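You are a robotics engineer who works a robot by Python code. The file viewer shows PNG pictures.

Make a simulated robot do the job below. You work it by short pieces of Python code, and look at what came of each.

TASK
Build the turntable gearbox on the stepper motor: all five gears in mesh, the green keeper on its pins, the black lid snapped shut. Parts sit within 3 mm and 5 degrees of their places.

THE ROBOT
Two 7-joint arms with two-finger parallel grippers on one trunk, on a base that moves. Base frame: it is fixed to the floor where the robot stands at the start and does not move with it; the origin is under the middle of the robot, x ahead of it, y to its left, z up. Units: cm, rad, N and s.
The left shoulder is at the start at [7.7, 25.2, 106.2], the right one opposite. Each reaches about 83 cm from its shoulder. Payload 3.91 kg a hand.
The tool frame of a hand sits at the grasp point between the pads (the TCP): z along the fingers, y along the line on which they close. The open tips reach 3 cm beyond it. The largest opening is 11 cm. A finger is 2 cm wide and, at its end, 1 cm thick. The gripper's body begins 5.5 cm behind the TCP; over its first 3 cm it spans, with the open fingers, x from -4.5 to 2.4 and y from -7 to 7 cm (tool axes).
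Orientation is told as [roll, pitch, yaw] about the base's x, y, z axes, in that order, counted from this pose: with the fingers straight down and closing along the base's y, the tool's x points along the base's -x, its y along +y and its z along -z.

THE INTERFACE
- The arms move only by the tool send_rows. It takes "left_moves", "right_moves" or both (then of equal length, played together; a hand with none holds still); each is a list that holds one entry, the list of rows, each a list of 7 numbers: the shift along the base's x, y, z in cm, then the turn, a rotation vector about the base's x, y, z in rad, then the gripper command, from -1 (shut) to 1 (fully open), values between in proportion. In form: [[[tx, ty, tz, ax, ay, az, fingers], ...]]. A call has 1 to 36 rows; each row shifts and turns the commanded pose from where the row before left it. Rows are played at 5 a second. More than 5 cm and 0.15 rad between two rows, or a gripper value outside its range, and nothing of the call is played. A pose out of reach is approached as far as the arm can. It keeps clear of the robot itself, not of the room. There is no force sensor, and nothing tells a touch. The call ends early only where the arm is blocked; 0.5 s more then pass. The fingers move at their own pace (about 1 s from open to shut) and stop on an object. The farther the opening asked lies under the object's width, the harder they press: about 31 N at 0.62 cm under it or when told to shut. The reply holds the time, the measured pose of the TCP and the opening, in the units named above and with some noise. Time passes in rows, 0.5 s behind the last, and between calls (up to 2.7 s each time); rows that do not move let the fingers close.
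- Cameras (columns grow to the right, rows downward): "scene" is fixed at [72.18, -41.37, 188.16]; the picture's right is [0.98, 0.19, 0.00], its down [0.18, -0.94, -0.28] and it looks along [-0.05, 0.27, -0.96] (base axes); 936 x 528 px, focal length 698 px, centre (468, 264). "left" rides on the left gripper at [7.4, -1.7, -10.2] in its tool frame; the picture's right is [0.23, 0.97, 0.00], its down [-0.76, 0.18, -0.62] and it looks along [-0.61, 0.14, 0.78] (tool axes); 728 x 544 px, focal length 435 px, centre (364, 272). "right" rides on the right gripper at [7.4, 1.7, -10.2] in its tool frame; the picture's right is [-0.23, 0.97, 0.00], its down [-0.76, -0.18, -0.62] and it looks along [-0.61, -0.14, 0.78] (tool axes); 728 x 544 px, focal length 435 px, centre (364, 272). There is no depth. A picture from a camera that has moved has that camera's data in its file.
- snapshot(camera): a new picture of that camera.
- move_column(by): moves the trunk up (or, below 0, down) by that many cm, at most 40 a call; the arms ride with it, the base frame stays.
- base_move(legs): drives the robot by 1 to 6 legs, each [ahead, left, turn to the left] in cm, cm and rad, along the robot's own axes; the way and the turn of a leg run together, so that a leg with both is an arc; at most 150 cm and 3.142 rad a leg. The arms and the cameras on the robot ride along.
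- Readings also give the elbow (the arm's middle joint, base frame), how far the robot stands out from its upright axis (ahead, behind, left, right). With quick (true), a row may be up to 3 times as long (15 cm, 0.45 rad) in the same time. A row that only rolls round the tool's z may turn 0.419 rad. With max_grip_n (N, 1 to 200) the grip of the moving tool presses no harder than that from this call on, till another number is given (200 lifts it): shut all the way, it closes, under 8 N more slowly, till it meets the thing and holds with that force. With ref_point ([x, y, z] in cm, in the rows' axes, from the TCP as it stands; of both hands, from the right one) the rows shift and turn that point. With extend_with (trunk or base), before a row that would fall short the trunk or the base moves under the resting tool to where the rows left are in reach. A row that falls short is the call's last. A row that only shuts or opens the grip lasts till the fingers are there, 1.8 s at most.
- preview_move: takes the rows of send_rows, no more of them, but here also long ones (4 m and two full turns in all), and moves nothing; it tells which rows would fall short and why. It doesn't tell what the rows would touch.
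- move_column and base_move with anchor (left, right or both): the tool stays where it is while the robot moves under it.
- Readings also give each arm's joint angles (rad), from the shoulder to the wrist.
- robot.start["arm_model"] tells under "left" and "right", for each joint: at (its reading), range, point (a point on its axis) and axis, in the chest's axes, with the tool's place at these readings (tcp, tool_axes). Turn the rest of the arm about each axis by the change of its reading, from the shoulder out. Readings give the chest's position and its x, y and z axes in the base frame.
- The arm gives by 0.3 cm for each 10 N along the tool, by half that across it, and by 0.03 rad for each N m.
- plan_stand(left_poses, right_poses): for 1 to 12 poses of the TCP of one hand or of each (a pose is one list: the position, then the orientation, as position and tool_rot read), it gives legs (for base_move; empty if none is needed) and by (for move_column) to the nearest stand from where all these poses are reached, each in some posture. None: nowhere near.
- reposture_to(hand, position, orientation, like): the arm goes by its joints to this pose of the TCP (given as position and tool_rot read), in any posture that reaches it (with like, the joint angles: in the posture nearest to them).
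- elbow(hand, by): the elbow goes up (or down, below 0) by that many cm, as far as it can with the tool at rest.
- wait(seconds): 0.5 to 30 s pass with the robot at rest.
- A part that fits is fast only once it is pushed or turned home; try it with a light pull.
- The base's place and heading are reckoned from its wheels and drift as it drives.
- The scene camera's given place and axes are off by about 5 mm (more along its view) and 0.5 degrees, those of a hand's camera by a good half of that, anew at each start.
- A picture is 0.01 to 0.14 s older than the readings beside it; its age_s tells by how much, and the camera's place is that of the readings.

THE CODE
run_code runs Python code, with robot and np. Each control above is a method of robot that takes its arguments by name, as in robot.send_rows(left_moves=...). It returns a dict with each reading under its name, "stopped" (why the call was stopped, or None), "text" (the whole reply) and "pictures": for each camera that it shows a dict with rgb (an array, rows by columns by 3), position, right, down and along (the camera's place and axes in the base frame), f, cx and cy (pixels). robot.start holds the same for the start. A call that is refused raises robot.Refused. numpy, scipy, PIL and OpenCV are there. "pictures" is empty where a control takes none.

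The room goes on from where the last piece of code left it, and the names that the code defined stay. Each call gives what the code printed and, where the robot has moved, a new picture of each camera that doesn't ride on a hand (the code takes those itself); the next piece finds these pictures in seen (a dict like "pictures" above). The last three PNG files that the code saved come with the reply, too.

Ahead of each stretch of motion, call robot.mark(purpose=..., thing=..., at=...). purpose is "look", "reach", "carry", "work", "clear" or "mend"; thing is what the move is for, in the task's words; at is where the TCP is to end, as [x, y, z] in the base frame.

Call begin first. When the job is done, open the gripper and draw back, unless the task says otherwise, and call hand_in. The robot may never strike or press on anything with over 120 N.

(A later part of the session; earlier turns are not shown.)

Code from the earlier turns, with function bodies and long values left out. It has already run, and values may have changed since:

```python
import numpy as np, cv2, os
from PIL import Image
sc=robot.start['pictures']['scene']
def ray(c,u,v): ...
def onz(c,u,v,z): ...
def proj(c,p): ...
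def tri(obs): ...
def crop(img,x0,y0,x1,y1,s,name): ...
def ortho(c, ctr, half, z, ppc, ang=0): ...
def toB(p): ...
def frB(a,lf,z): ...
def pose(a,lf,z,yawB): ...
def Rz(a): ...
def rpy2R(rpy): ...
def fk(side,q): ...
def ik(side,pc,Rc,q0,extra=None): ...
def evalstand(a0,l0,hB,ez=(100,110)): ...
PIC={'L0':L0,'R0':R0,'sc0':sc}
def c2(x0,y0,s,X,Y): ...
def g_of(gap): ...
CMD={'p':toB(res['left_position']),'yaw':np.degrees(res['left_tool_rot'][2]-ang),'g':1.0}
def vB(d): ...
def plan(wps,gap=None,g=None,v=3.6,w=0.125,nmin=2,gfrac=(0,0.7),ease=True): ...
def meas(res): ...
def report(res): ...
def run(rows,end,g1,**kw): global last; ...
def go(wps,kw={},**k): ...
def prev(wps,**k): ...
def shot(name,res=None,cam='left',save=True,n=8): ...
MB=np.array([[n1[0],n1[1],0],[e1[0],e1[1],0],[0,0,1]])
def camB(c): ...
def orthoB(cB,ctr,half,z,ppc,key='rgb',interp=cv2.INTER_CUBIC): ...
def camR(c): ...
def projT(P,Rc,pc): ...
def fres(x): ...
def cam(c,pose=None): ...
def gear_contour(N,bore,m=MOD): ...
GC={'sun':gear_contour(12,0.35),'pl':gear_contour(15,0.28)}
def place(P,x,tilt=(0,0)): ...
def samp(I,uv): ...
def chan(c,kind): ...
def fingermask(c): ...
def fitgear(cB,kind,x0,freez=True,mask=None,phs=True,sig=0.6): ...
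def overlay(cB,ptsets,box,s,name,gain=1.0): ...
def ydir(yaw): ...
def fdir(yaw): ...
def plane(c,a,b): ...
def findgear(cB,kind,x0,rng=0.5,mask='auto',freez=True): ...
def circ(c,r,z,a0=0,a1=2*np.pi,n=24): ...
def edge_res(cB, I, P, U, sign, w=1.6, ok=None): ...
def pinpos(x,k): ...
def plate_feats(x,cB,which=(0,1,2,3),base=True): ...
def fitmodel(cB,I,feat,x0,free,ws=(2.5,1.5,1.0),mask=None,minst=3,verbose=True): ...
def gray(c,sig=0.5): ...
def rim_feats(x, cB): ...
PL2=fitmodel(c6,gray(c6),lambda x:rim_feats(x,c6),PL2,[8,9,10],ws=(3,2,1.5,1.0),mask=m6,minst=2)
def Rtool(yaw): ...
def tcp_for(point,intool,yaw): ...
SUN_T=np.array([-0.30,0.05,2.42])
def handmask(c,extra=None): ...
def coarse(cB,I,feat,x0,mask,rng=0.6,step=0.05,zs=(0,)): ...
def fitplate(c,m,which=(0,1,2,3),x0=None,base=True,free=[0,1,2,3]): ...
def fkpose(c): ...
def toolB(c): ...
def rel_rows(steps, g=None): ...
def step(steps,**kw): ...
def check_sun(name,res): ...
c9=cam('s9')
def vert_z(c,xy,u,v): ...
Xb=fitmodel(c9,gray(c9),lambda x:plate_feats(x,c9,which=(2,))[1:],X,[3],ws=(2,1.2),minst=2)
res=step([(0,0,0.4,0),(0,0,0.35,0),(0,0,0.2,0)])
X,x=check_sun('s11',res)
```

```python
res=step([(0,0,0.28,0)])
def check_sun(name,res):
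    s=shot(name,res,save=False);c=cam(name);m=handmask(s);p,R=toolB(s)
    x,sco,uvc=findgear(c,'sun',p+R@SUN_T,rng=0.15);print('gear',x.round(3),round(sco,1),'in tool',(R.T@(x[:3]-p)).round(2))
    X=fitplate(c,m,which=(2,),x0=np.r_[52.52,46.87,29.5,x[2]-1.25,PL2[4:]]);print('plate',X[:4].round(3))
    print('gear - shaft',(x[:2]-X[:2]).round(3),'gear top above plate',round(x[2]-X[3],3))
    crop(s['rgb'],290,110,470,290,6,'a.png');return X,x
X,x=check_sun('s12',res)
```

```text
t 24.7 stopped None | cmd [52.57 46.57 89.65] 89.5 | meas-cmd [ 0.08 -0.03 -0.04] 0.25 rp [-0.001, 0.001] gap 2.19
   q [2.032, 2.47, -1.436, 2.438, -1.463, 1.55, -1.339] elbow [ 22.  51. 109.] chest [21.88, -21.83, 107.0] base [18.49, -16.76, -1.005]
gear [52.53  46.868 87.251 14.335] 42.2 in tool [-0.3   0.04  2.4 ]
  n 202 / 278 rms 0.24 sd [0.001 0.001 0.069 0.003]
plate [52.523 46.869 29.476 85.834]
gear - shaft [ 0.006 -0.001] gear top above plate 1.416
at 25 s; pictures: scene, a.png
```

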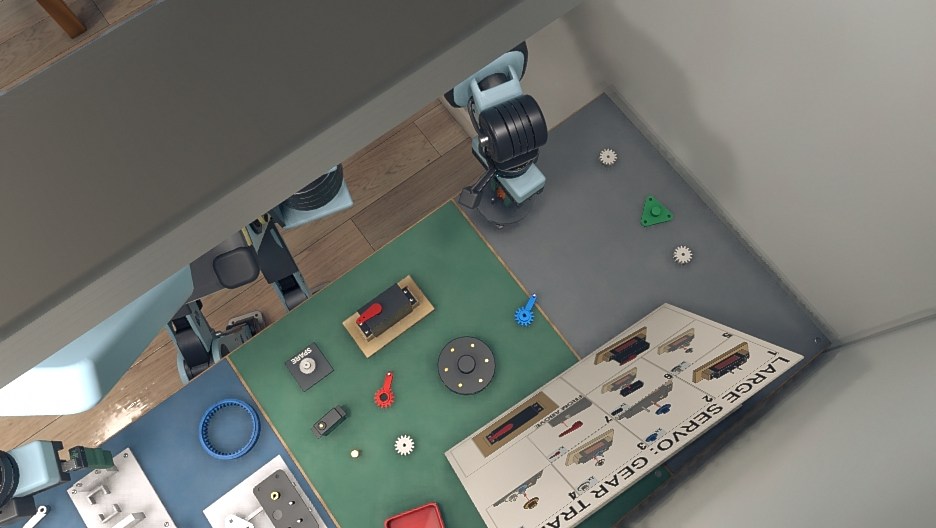

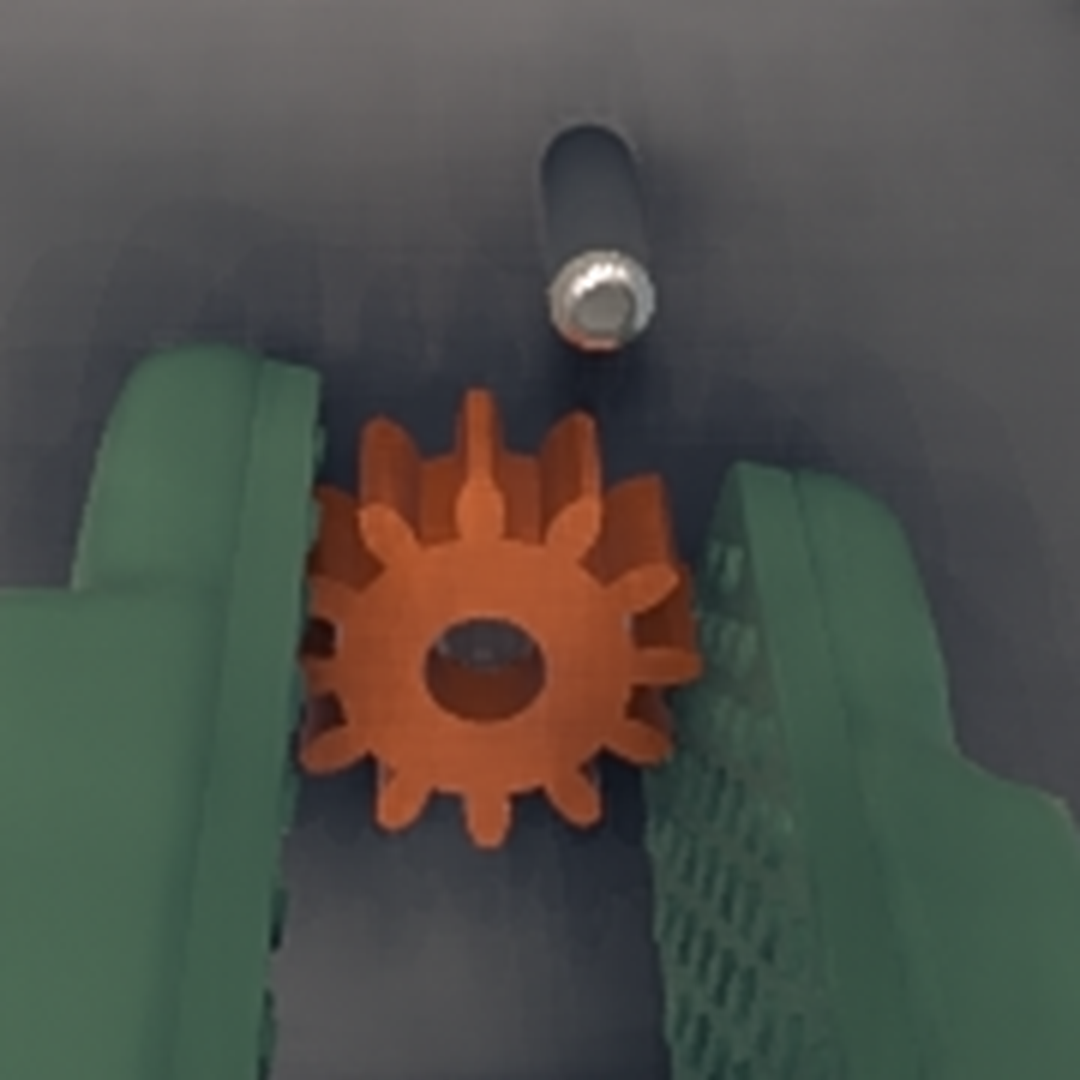

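```python
res=step([(0,0,0.45,0),(0,0,0.4,0),(0,0,0,0),(0,0,-0.3,0),(0,0,-0.4,0),(0,0,-0.4,0),(0,0,-0.4,0),(0,0,-0.4,0),(0,0,-0.3,0)])
X,x=check_sun('s13',res)
res=step([(0,0,0.5,0),(0,0,0.45,0),(0,0,0.22,0)])
X,x=check_sun('s14',res)
```

```text
t 26.8 stopped None | cmd [52.57 46.57 88.3 ] 89.5 | meas-cmd [-0.03  0.02  0.84] 0.19 rp [-0.001, 0.001] gap 2.19
   q [2.039, 2.463, -1.47, 2.436, -1.491, 1.541, -1.335] elbow [ 22.1  51.3 108.8] chest [21.84, -21.81, 107.15] base [18.49, -16.76, -1.005]
gear [52.535 46.847 85.933 14.379] 38.3 in tool [-0.27  0.04  2.37]
  n 210 / 278 rms 0.24 sd [0.001 0.001 0.067 0.003]
plate [52.501 46.858 29.441 84.857]
gear - shaft [ 0.034 -0.011] gear top above plate 1.075
t 27.8 stopped None | cmd [52.57 46.57 89.47] 89.5 | meas-cmd [ 0.1   0.01 -0.12] 0.14 rp [-0.002, 0.002] gap 2.19
   q [2.033, 2.466, -1.454, 2.44, -1.478, 1.545, -1.337] elbow [ 22.   50.8 108.9] chest [21.95, -21.83, 107.36] base [18.49, -16.76, -1.005]
gear [52.53  46.863 87.079 14.356] 41.6 in tool [-0.29  0.04  2.39]
  n 207 / 278 rms 0.25 sd [0.001 0.001 0.067 0.003]
plate [52.503 46.861 29.469 85.839]
gear - shaft [0.027 0.002] gear top above plate 1.24
at 28 s; pictures: scene, a.png
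```

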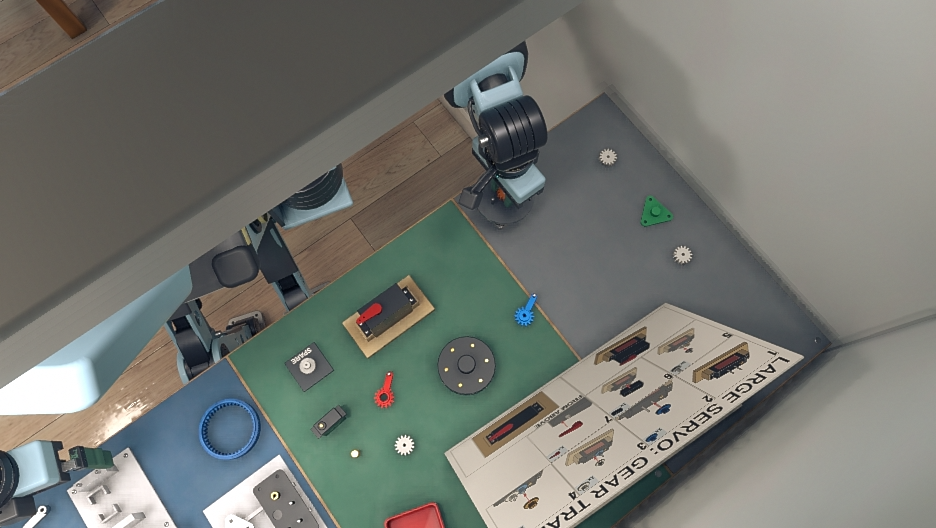

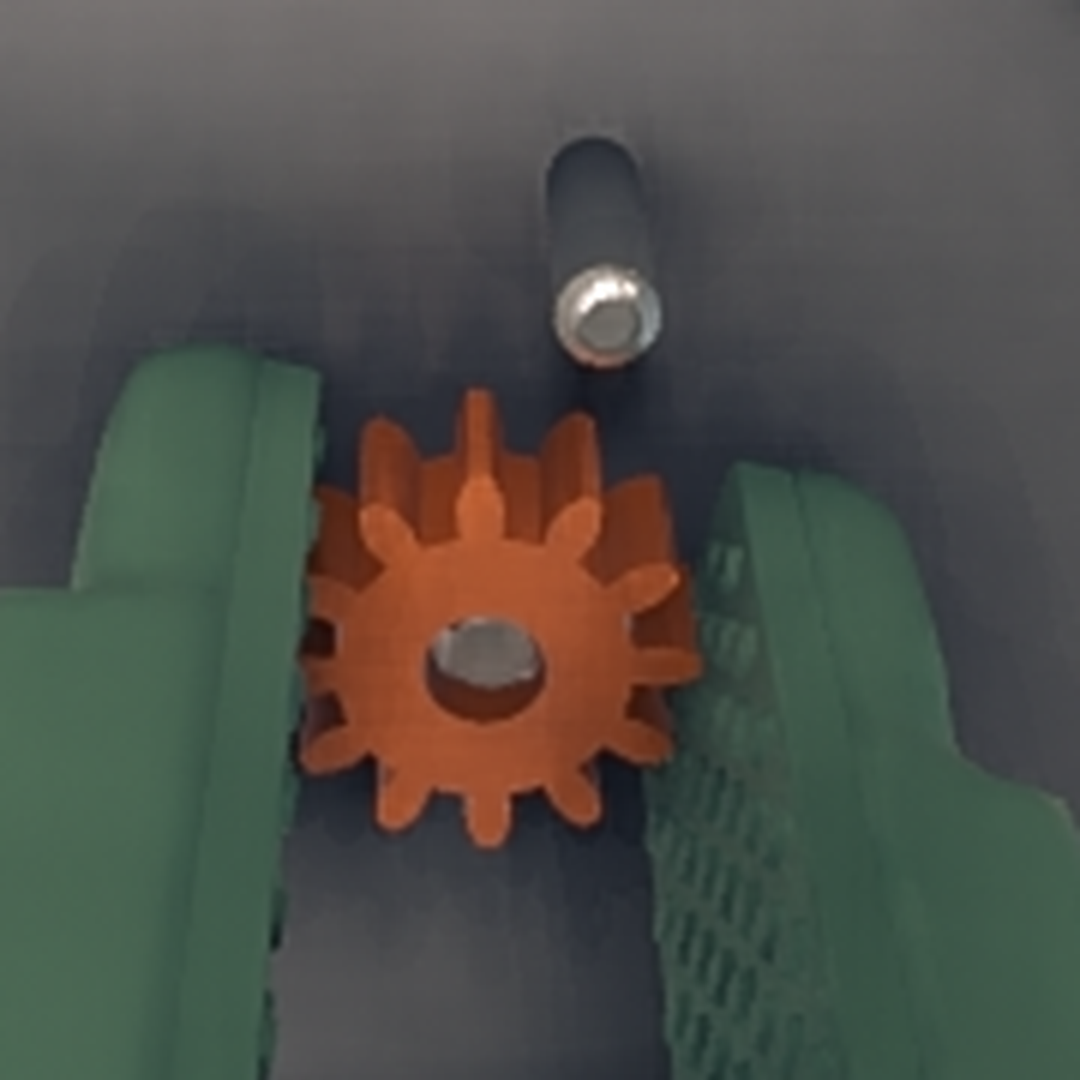

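```python
robot.mark(purpose='carry',thing='orange sun gear',at=[float(v) for v in frB(52.57,46.57,89.12)])
res=step([(0,0,-0.35,0)])
robot.mark(purpose='clear',thing='orange sun gear',at=[float(v) for v in frB(52.57,46.57,91.6)])
go_=g_of(3.1)
res=step([(0,0,0,0,go_),(0,0,0.7,0),(0,0,1.8,0)])
s=shot('s15',res,save=False);c=cam('s15');m=handmask(s)
X=fitplate(c,m,which=(2,),x0=np.r_[52.52,46.87,29.5,85.8,PL2[4:]]);print('plate',X[:4].round(3))
x,sco,uvc=findgear(c,'sun',np.r_[X[:2],X[3]+1.07],rng=0.15);print('sun',x.round(3),round(sco,1),x[2]-X[3])
crop(s['rgb'],280,70,460,250,5,'a.png')
W2=np.array([76.6,65.15,80.42]);yw=119.55
robot.mark(purpose='reach',thing='white planet gear',at=[float(v) for v in frB(W2[0],W2[1],82.8)])
res=go([(56,49.5,93,92),(70,60.5,91.5,110),(W2[0],W2[1],86.3,yw)],gap=4.8)
s=shot('p1',res);c=cam('p1')
x,sco,uvc=findgear(c,'pl',W2);print('w2',x.round(3),round(sco,1))
```

```text
t 28.3 stopped None | cmd [52.57 46.57 89.12] 89.5 | meas-cmd [ 0.12 -0.12  0.03] 0.19 rp [0.001, 0.002] gap 2.19
   q [2.033, 2.466, -1.464, 2.44, -1.485, 1.538, -1.335] elbow [ 22.   50.8 108.9] chest [21.94, -21.83, 107.36] base [18.49, -16.76, -1.005]
t 29.6 stopped None | cmd [52.57 46.57 91.62] 89.5 | meas-cmd [0.04 0.05 0.11] 0.19 rp [-0.001, 0.0] gap 3.11
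   q [2.033, 2.464, -1.367, 2.429, -1.412, 1.602, -1.335] elbow [ 22.3  51.1 109. ] chest [21.96, -21.83, 107.35] base [18.49, -16.76, -1.005]
  n 211 / 278 rms 0.22 sd [0.001 0.001 0.072 0.003]
plate [52.5   46.863 29.363 85.661]
sun [52.509 46.896 86.645 14.32 ] 53.0 0.9843262652753992
t 32.2 stopped None | cmd [76.6  65.15 86.3 ] 119.5 | meas-cmd [0.07 0.04 0.04] -0.06 rp [0.001, 0.002] gap 4.79
   q [1.834, 1.674, -1.344, 1.159, -1.51, 1.515, -1.306] elbow [ 47.6  54.8 106.7] chest [22.03, -21.72, 107.21] base [18.49, -16.76, -1.005]
w2 [76.649 65.011 80.424  5.702] 78.7
at 32 s; pictures: scene, a.png, p1.png
```

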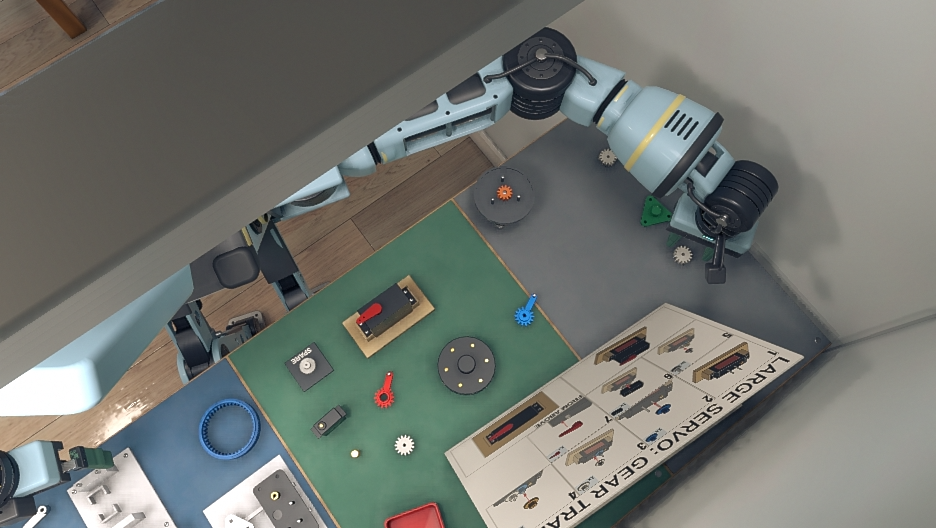

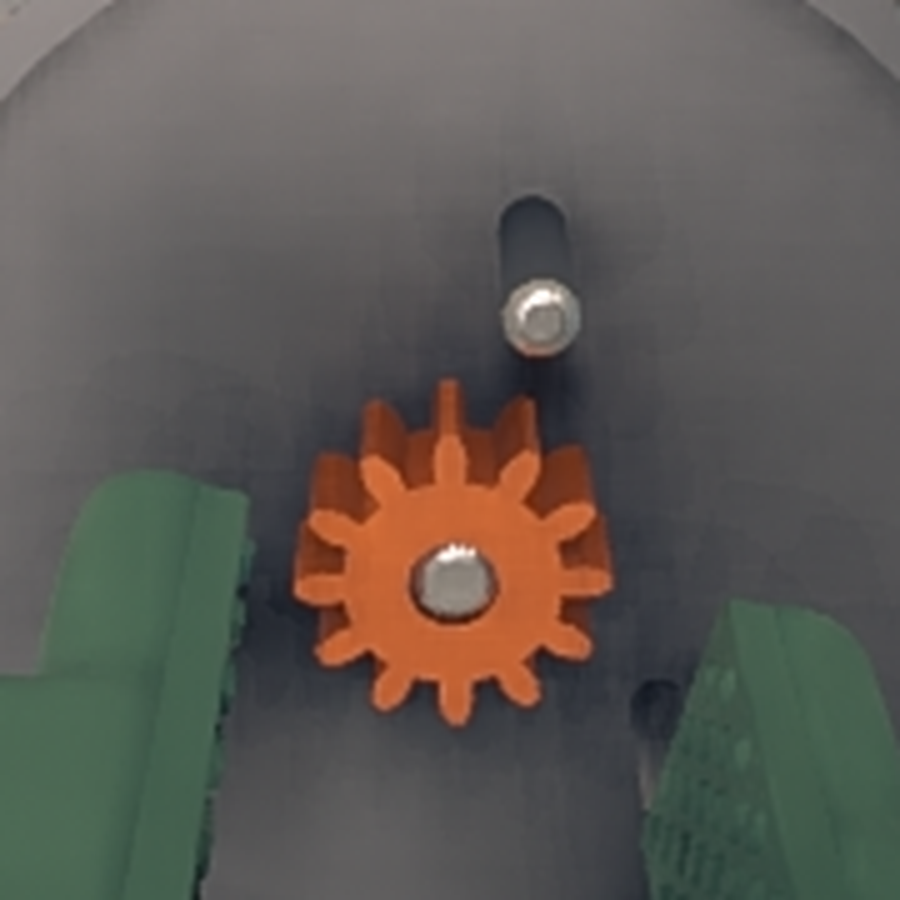

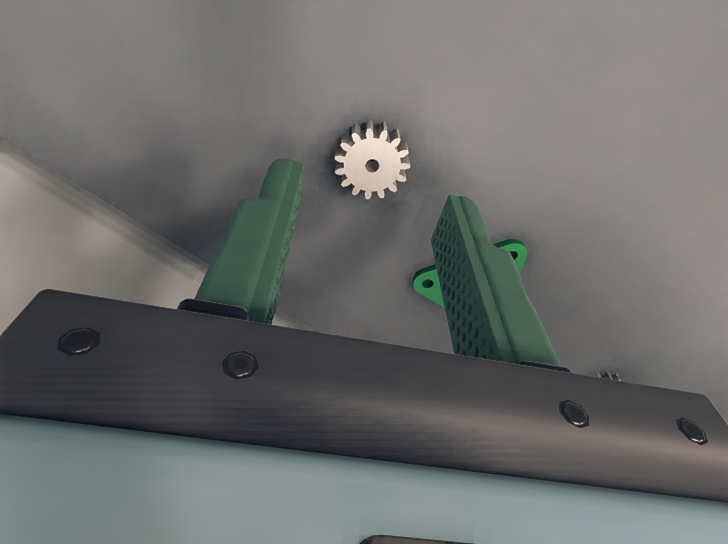

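```python
def grasp(x,yaw,zt,intool=(0,0.05)):
    t=tcp_for(x[:3],[intool[0],intool[1],zt],yaw)
    rows,end,g1=plan([(t[0],t[1],t[2]+1.3,yaw),(t[0],t[1],t[2],yaw)],v=1.6)
    rows.append([0,0,0,0,0,0,-1.0])
    return run(rows,end,-1.0)
res=grasp(x,119.7,2.38)
def inhand(name,res,kind,guess):
    s=shot(name,res,save=False);c=cam(name);p,R=toolB(s)
    x,sco,uvc=findgear(c,kind,p+R@np.array(guess),rng=0.25);it=R.T@(x[:3]-p)
    print('held',x.round(3),round(sco,1),'in tool',it.round(3),'phase-yaw',round((x[3]-CMD['yaw'])%24,2))
    return it,(x[3]-CMD['yaw'])%24,x
IT,PH,x=inhand('p2',res,'pl',[0,0.05,2.38])
overlay(cam('p2'),[place(GC['pl'][0],x)],(290,130,460,280),6,'a.png')
```

```text
t 34.1 stopped None | cmd [76.69 65.04 82.8 ] 119.7 | meas-cmd [0.05 0.02 0.14] 0.3 rp [-0.002, 0.0] gap 2.76
   q [1.777, 1.66, -1.401, 1.15, -1.464, 1.414, -1.3] elbow [ 48.1  54.5 106.5] chest [21.85, -21.78, 106.92] base [18.49, -16.76, -1.005]
held [76.677 64.936 80.383  5.314] 61.9 in tool [0.079 0.063 2.421] phase-yaw 5.61
at 34 s; pictures: scene, a.png
```

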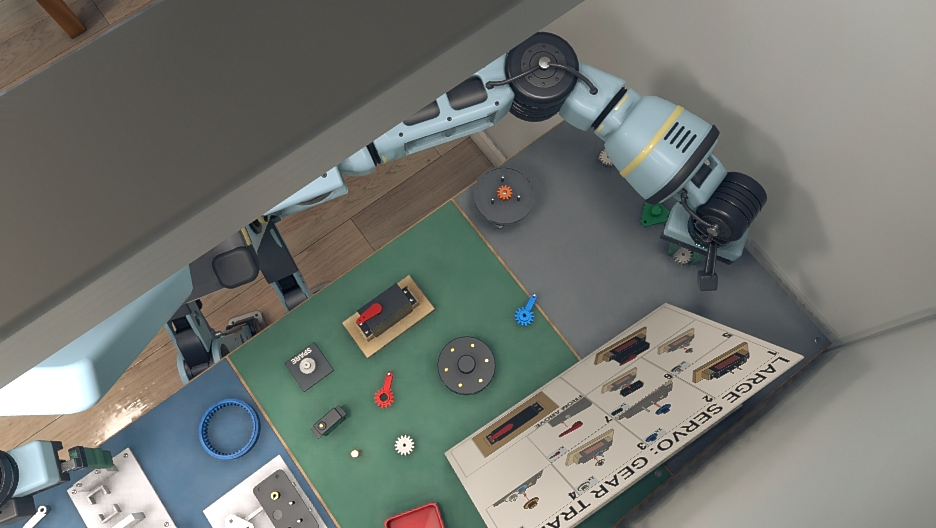

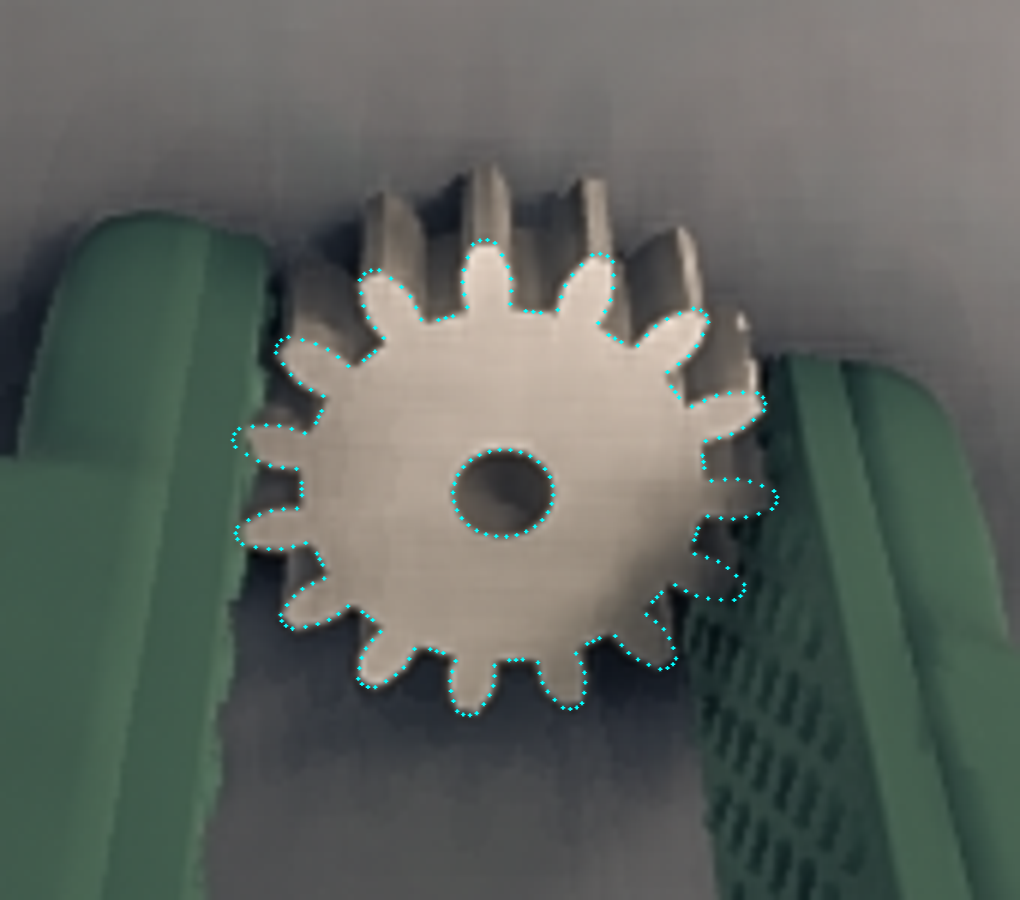

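```python
PL0=np.r_[52.515,46.875,29.47,85.69,PL2[4:]]
def wrap(a,p): return (a+p/2)%p-p/2
def planet_phase(theta,phis): return (theta+180-0.8*wrap(phis+15-theta,30))%24
def yaw_for(theta,phis,PH,near): return near+wrap(planet_phase(theta,phis)-PH-near,24)
k=1;th=PL0[2]+120*k;yw=yaw_for(th,14.32,PH,th);t=tcp_for(np.r_[pinpos(PL0,k),PL0[3]+3.35],IT,yw);print(yw,t)
wps=[(76.2,64.7,85.6,120),(66,58.5,92.5,135),(t[0]+1.5,t[1]+1.0,93.3,yw-2),(t[0],t[1],t[2],yw)]
prev(wps+[(t[0],t[1],t[2]-2.6,yw)])
```

```text
155.97611654839633 [50.37499453 48.19877046 91.46141173]
13 every row is in reach
at 34 s; pictures: scene
```

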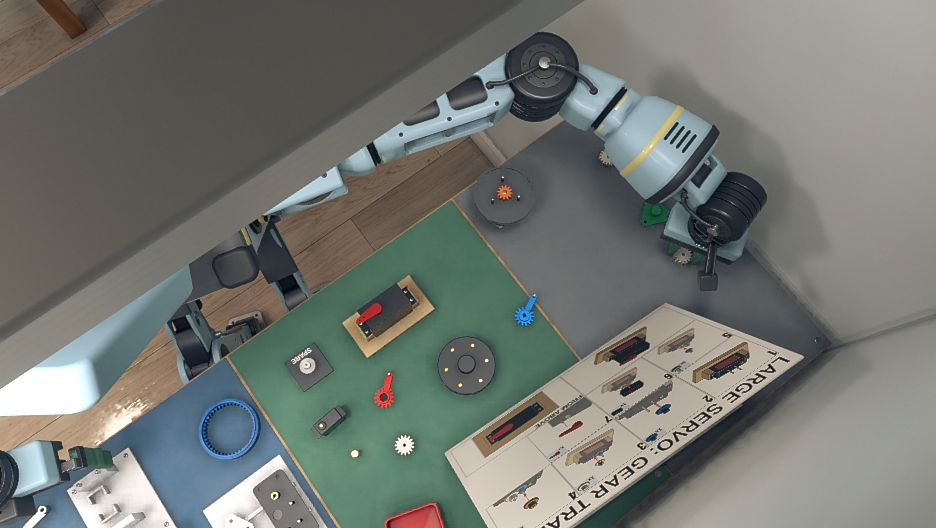

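```python
robot.mark(purpose='carry',thing='white planet gear',at=[float(v) for v in frB(t[0],t[1],t[2]-2.35)])
res=go(wps,v=3.2)
def discmask(c,x,r,h=1.0):
    m=np.zeros((544,728),np.uint8)
    P=np.vstack([circ(x[:2],r,x[2])[0],circ(x[:2],r,x[2]-h)[0]]);hull=cv2.convexHull(proj(c,P).astype(np.int32));cv2.fillConvexPoly(m,hull,1)
    return cv2.dilate(m,np.ones((5,5),np.uint8))>0
def check_pl(name,res,k,IT,which,placed=(),dz=None,sunfit=True):
    s=shot(name,res,save=False);c=cam(name);p,R=toolB(s)
    x,sco,uvc=findgear(c,'pl',p+R@IT,rng=0.15);it=R.T@(x[:3]-p)
    print('held',x.round(3),round(sco,1),'in tool',it.round(3),'phase-yaw',round((x[3]-CMD['yaw'])%24,2))
    hm=discmask(c,x,1.56);m=handmask(s)|hm
    x0=PL0.copy()
    if dz is not None: x0[3]=x[2]-dz
    for j in placed: m|=discmask(c,np.r_[pinpos(x0,j),x0[3]+1.0],1.6)
    X=fitplate(c,m,which=which,x0=x0);print('plate',X[:4].round(3))
    xs=None
    if sunfit:
        xs,sco,_=findgear(c,'sun',np.r_[X[:2],X[3]+1.0],rng=0.1,mask=fingermask(s)|hm,freez=False);print('sun',xs.round(3),round(sco,1))
    th=X[2]+120*k
    d=pinpos(X,k)-x[:2];dph=wrap(planet_phase(th,xs[3])-x[3],24) if xs is not None else 0
    print('pin - gear',d.round(3),'phase to go',round(dph,2),'top above plate',round(x[2]-X[3],3))
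    overlay(c,[f[0] for f in plate_feats(X,c)+rim_feats(X,c)]+([place(GC['sun'][0],xs)] if xs is not None else []),(220,0,540,320),4,'a.png',1.2)
    return X,x,xs,d,dph
X,x,xs,d,dph=check_pl('p3',res,1,IT,(0,2))
```

```text
t 37.2 stopped None | cmd [50.37 48.2  91.46] 156.0 | meas-cmd [ 0.08  0.04 -0.03] 0.12 rp [-0.001, -0.002] gap 2.76
   q [1.998, 2.557, -1.377, 2.416, -1.408, 1.564, -0.284] elbow [ 19.9  49.6 110.4] chest [21.97, -21.84, 107.13] base [18.49, -16.76, -1.005]
held [50.456 48.098 89.102 17.744] 42.9 in tool [0.115 0.059 2.36 ] phase-yaw 5.77
  n 140 / 316 rms 0.26 sd [0.002 0.001 0.051 0.004]
plate [52.374 46.71  29.463 85.677]
sun [52.375 46.724 86.677 14.454] 80.7
pin - gear [-0.174 -0.153] phase to go -0.27 top above plate 3.424
at 37 s; pictures: scene, a.png
```

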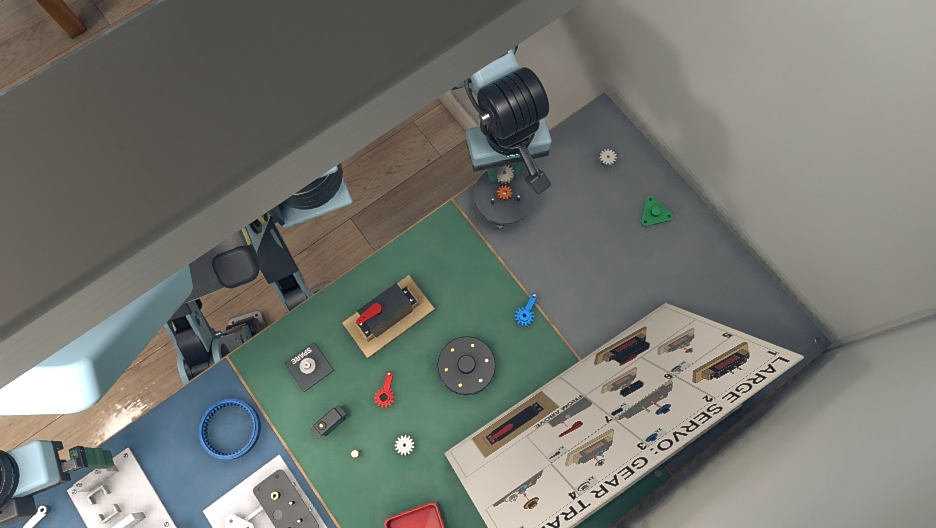

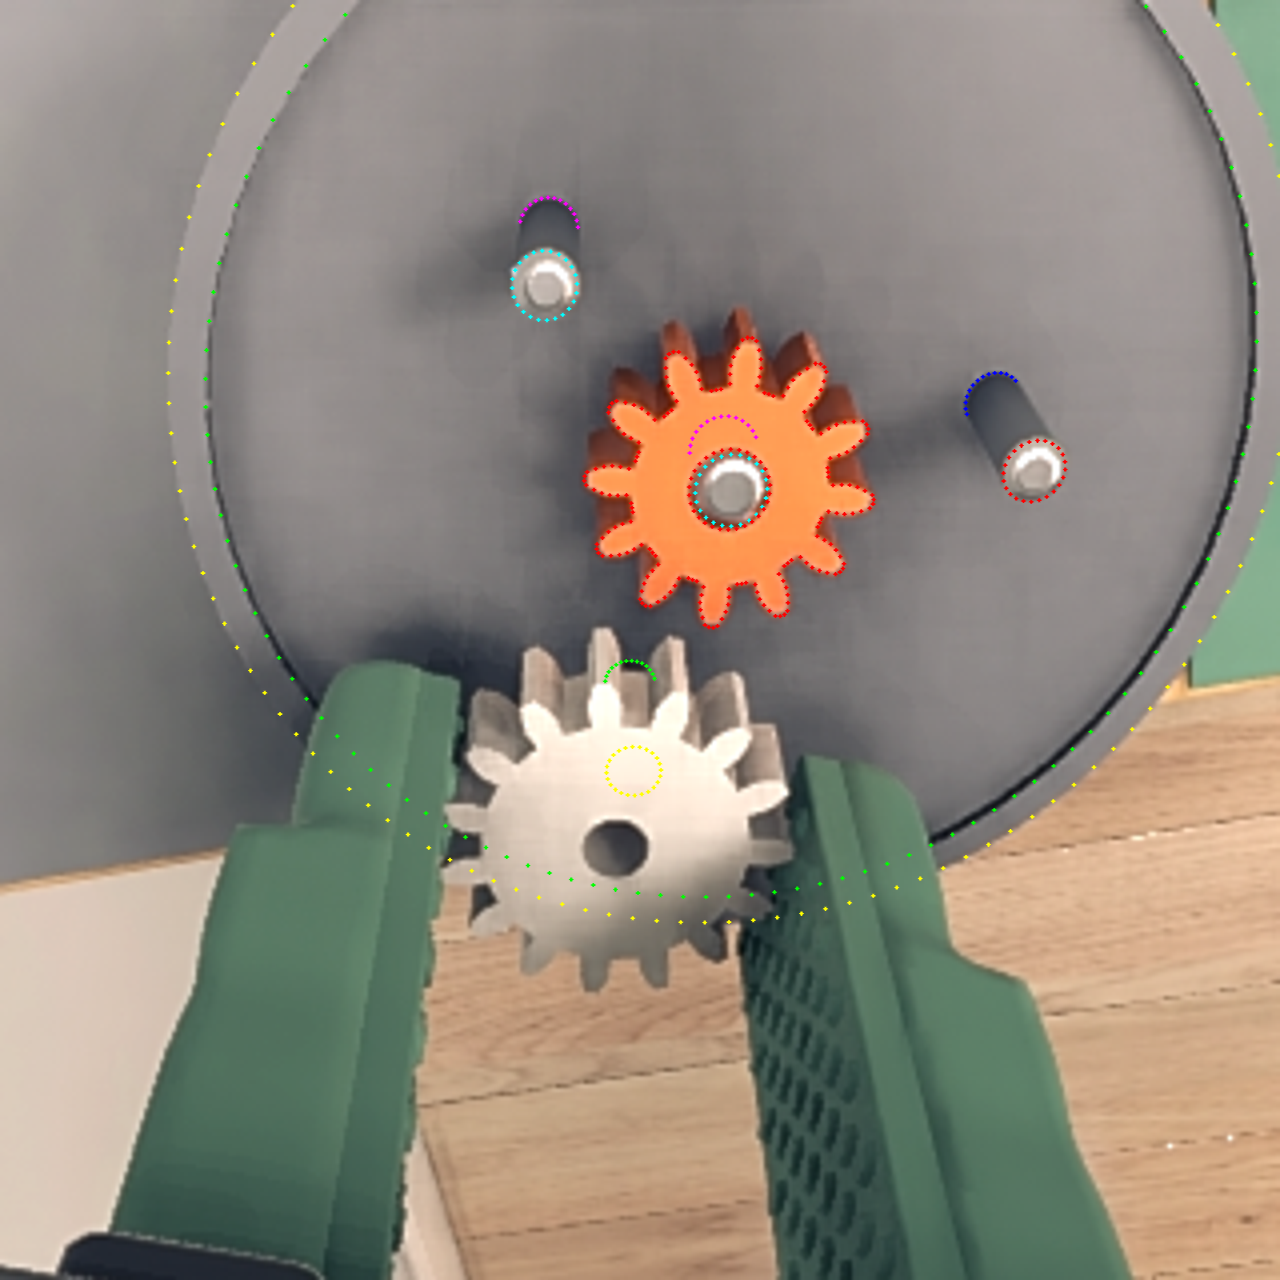

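```python
res=step([(-0.16,-0.16,-0.12,-0.25),(0,0,-0.25,0),(0,0,-0.35,0),(0,0,-0.4,0)])
PL0[:2]=X[:2]
X,x,xs,d,dph=check_pl('p4',res,1,IT,(0,2))
```

```text
t 38.3 stopped None | cmd [50.21 48.04 90.34] 155.7 | meas-cmd [-0.02 -0.06  0.02] -0.14 rp [-0.001, -0.001] gap 2.76
   q [2.047, 2.56, -1.422, 2.428, -1.447, 1.578, -0.288] elbow [ 19.5  49.2 109.1] chest [21.93, -21.86, 106.98] base [18.49, -16.76, -1.005]
held [50.29  47.941 87.968 17.403] 47.7 in tool [0.109 0.058 2.373] phase-yaw 5.68
  n 138 / 316 rms 0.24 sd [0.002 0.001 0.049 0.003]
plate [52.395 46.713 29.684 85.557]
sun [52.396 46.725 86.557 14.768] 85.8
pin - gear [ 0.007 -0.001] phase to go 0.21 top above plate 2.411
at 38 s; pictures: scene, a.png
```

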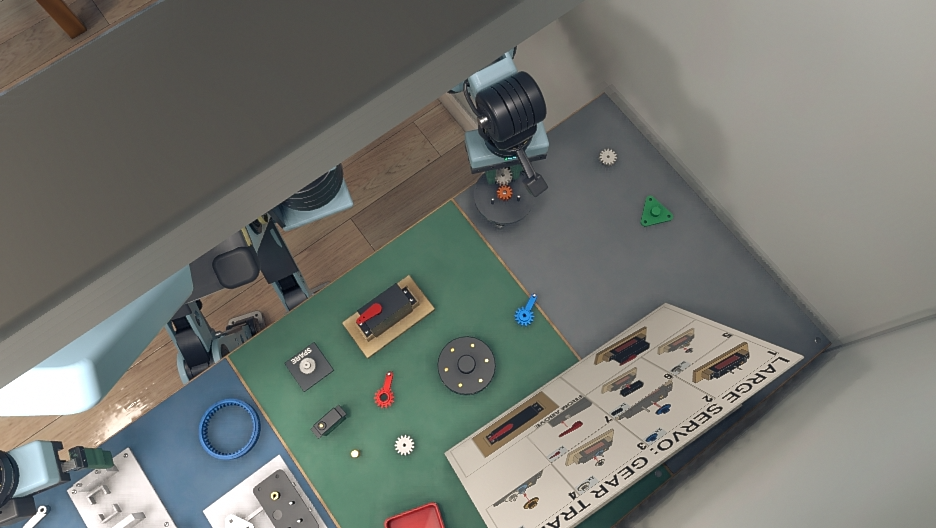

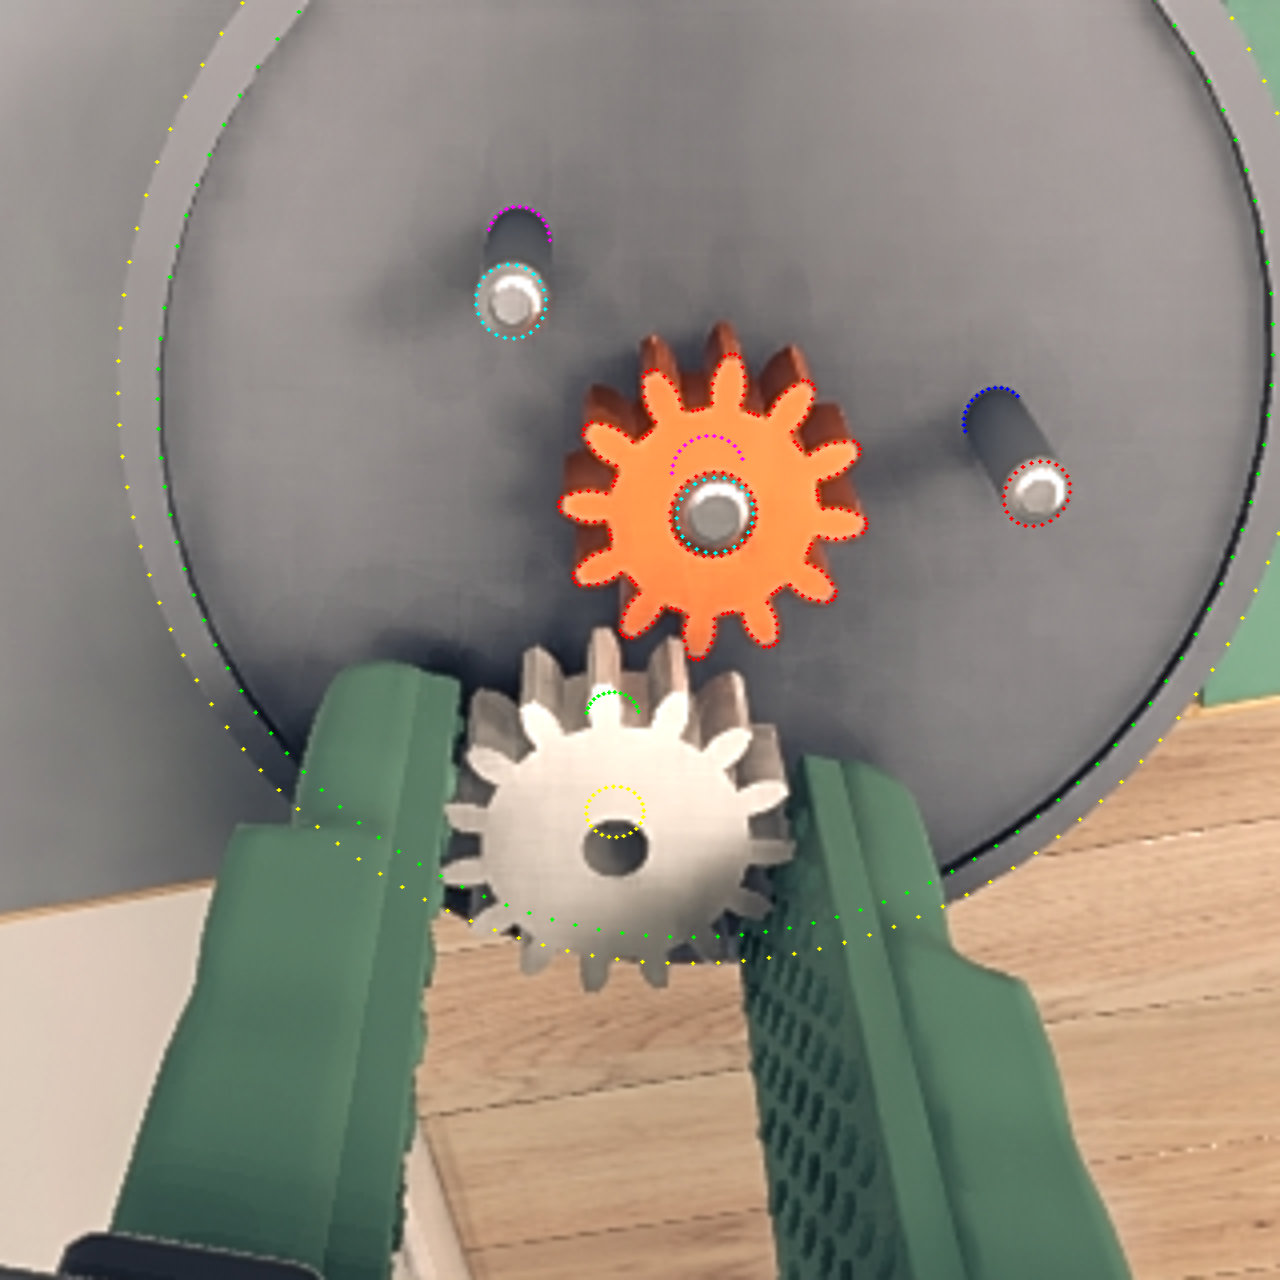

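```python
res=step([(0,0,-0.35,0.15),(0,0,-0.35,0),(0,0,-0.4,0),(0,0,-0.3,0),(0,0,-0.15,0)])
X,x,xs,d,dph=check_pl('p5',res,1,IT,(0,2),dz=1.1)
```

```text
t 39.5 stopped None | cmd [50.21 48.04 88.79] 155.9 | meas-cmd [-0.08 -0.06  0.3 ] -0.29 rp [-0.001, -0.001] gap 2.76
   q [2.065, 2.559, -1.475, 2.429, -1.489, 1.562, -0.286] elbow [ 19.3  49.2 108.3] chest [21.73, -21.91, 107.15] base [18.49, -16.76, -1.005]
held [50.267 47.948 86.375 17.514] 61.5 in tool [0.085 0.061 2.417] phase-yaw 5.64
  n 143 / 316 rms 0.25 sd [0.002 0.001 0.05  0.003]
plate [52.409 46.721 29.801 85.33 ]
sun [52.41  46.732 86.33  14.975] 90.0
pin - gear [ 0.042 -0.004] phase to go 0.15 top above plate 1.045
at 40 s; pictures: scene, a.png
```

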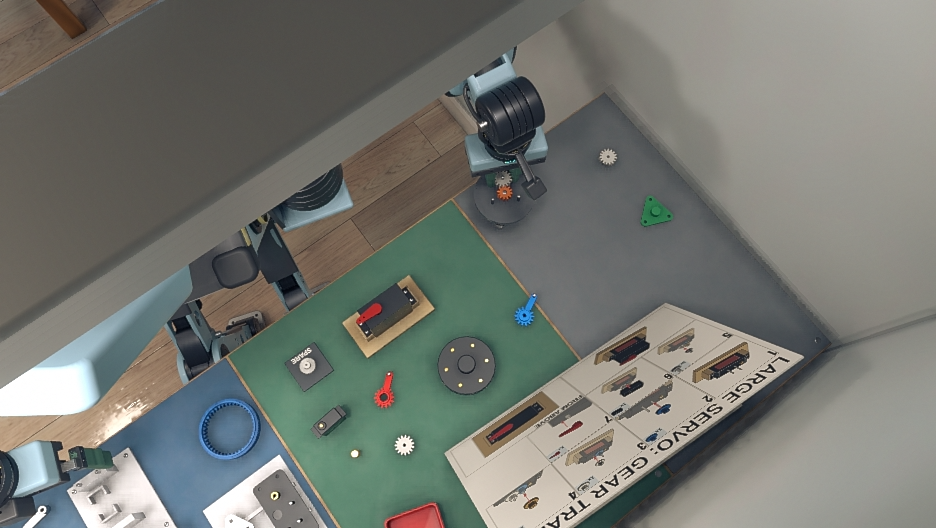

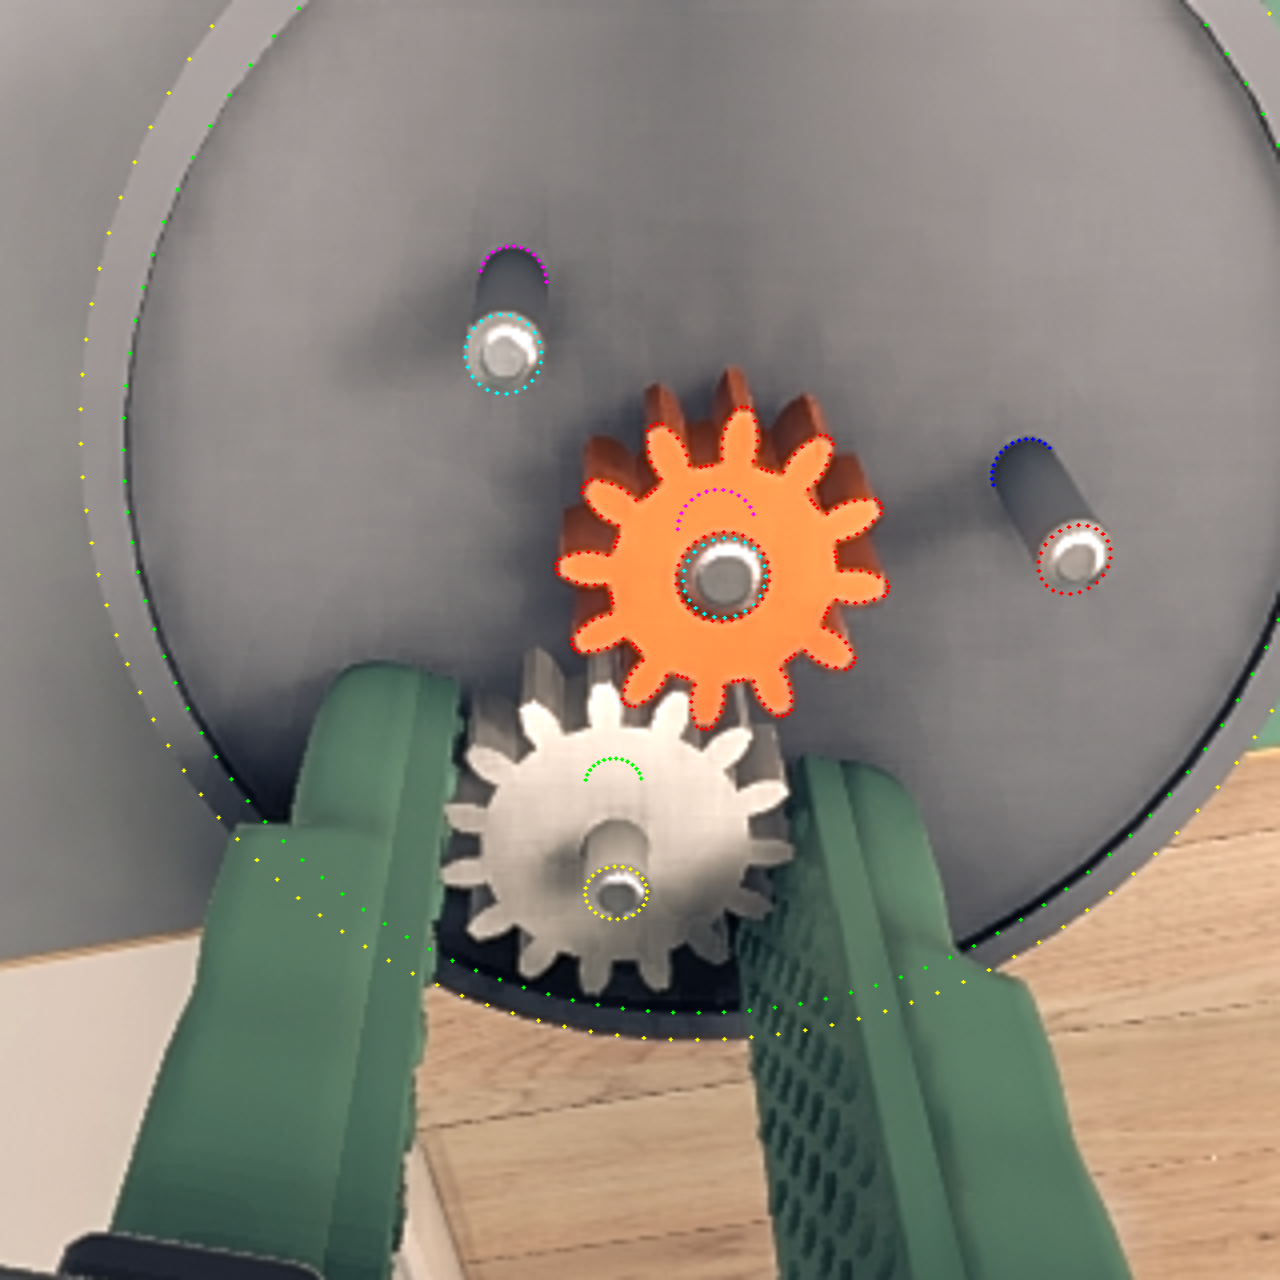

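```python
robot.mark(purpose='clear',thing='white planet gear',at=[float(v) for v in frB(CMD['p'][0],CMD['p'][1],91.6)])
res=step([(0,0,0.18,0),(0,0,0,0,g_of(3.8)),(0,0,0.8,0),(0,0,1.9,0)])
def measpose(c):
    r_=c['res'];return MB@np.array(r_['left_position']),MB@rpy2R(r_['left_tool_rot'])
cm1=cam(PIC['m1'],measpose(PIC['m1']))
x,sco,uvc=findgear(cm1,'pl',onz(cm1,*c2(360,240,8,889,265),80.35),freez=False);print('w1',x.round(2),sco)
W1=x
s=shot('p6',res,save=False);c=cam('p6')
def survey(name,placed,extra=None,x0=None):
    s=PIC[name];c=cam(name);m=handmask(s);x0=PL0.copy() if x0 is None else x0
    for j in placed: m|=discmask(c,np.r_[pinpos(x0,j),x0[3]+1.0],1.6)
    X=fitplate(c,m,which=tuple(j for j in range(3) if j not in placed),x0=x0);print('plate',X[:4].round(3))
    fm=fingermask(s)
    xs,sco,_=findgear(c,'sun',np.r_[X[:2],X[3]+1.0],rng=0.1,mask=fm);print('sun',xs.round(3),round(sco,1),'h',round(xs[2]-X[3],2))
    out=[]
    for j in placed:
        x,sco,_=findgear(c,'pl',np.r_[pinpos(X,j),X[3]+1.0],rng=0.1,mask=fm);out.append(x)
        print('planet',j,x.round(3),round(sco,1),'h',round(x[2]-X[3],2),'off pin',(x[:2]-pinpos(X,j)).round(2),'phase err',round(wrap(x[3]-planet_phase(X[2]+120*j,xs[3]),24),2))
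    return X,xs,out
X,xs,pls=survey('p6',(1,))
crop(s['rgb'],260,20,520,260,4,'a.png')
```

```text
t 41.0 stopped None | cmd [50.21 48.04 91.67] 155.9 | meas-cmd [ 0.11 -0.05 -0.05] 0.28 rp [-0.002, 0.0] gap 3.77
   q [2.04, 2.562, -1.375, 2.421, -1.41, 1.604, -0.283] elbow [ 19.4  49.4 109. ] chest [21.95, -21.93, 107.08] base [18.49, -16.76, -1.005]
w1 [56.03 66.97 80.35 20.28] 26.39832878112793
  n 153 / 316 rms 0.20 sd [0.002 0.001 0.049 0.004]
plate [52.444 46.841 28.389 85.725]
sun [52.408 46.862 86.635 13.248] 82.0 h 0.91
planet 1 [50.335 48.141 86.702 15.695] 75.0 h 0.98 off pin [-0.04  0.03] phase err -0.81
at 41 s; pictures: scene, a.png
```

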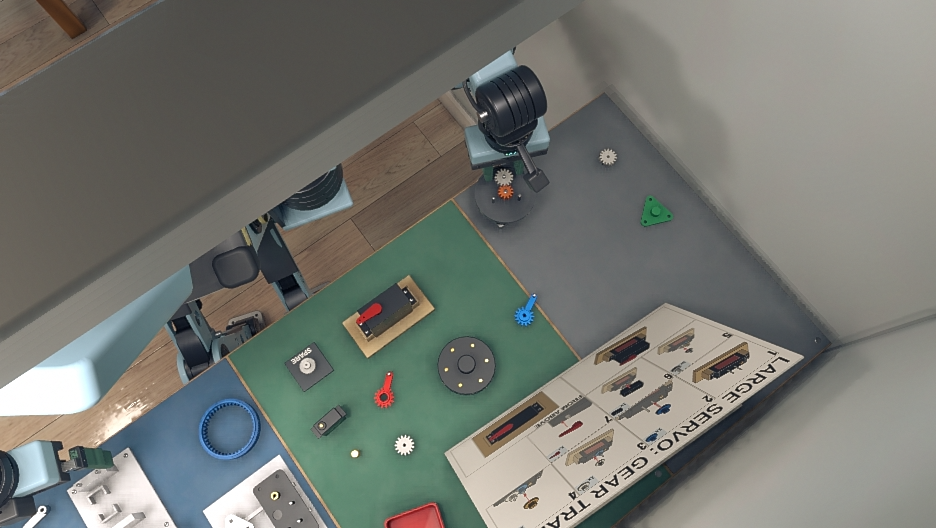

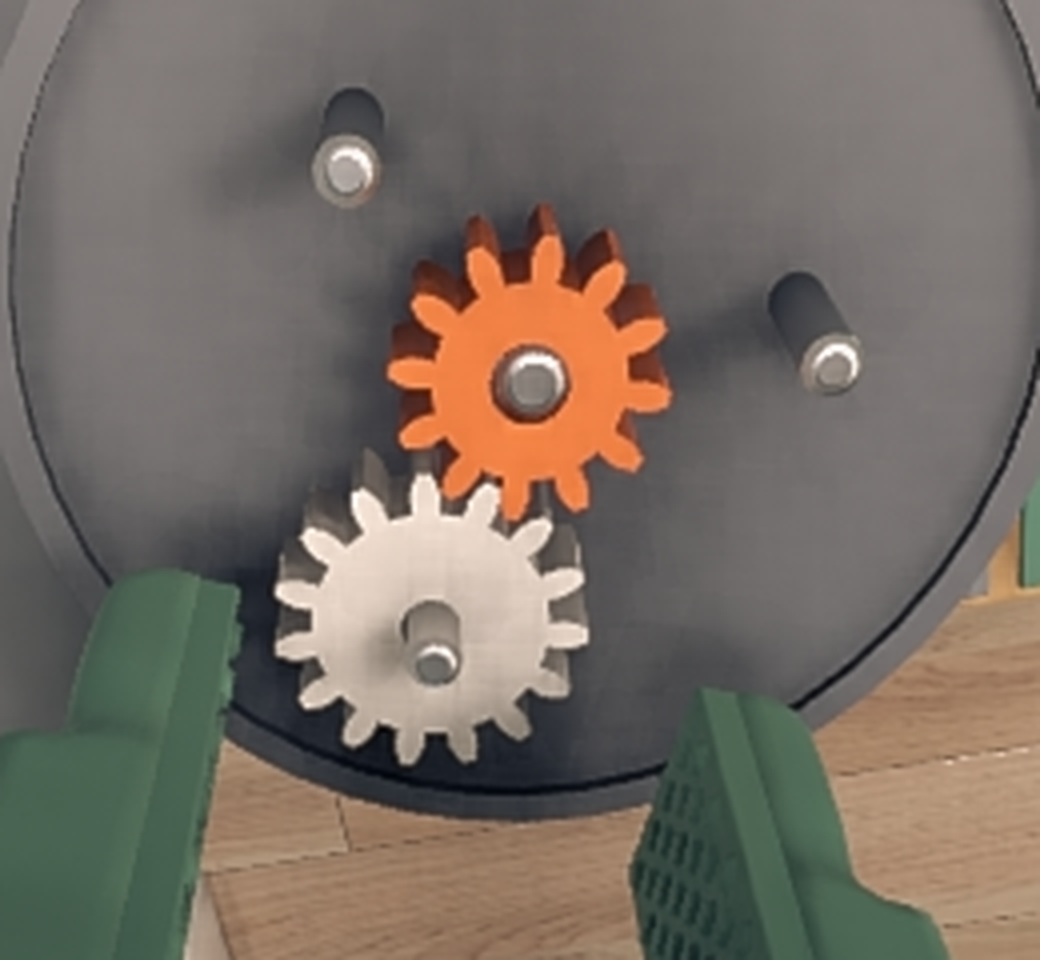

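```python
def scshot(n=8):
    S=[robot.snapshot(camera='scene')['pictures']['scene'] for i in range(n)]
    s=dict(S[0]);s['avg']=np.mean([x['rgb'].astype(np.float32) for x in S],axis=0);s['rgb']=np.clip(s['avg']+0.5,0,255).astype(np.uint8);return s
scn=scshot()
def up(img,box,s): x0,y0,x1,y1=box;return np.array(Image.fromarray(img[y0:y1,x0:x1]).resize(((x1-x0)*s,(y1-y0)*s),Image.BICUBIC))
bx=(465,160,545,240)
Image.fromarray(np.clip(np.hstack([up(sc['rgb'],bx,10),up(scn['rgb'],bx,10)])*1.4,0,255).astype(np.uint8)).save('a.png')
Image.fromarray(np.hstack([PIC['p3']['rgb'][:330],PIC['p6']['rgb'][:330]])).save('b.png')
crop(PIC['L0']['rgb'],0,150,110,280,7,'c.png')
```

```text
at 41 s; pictures: a.png, b.png, c.png
```

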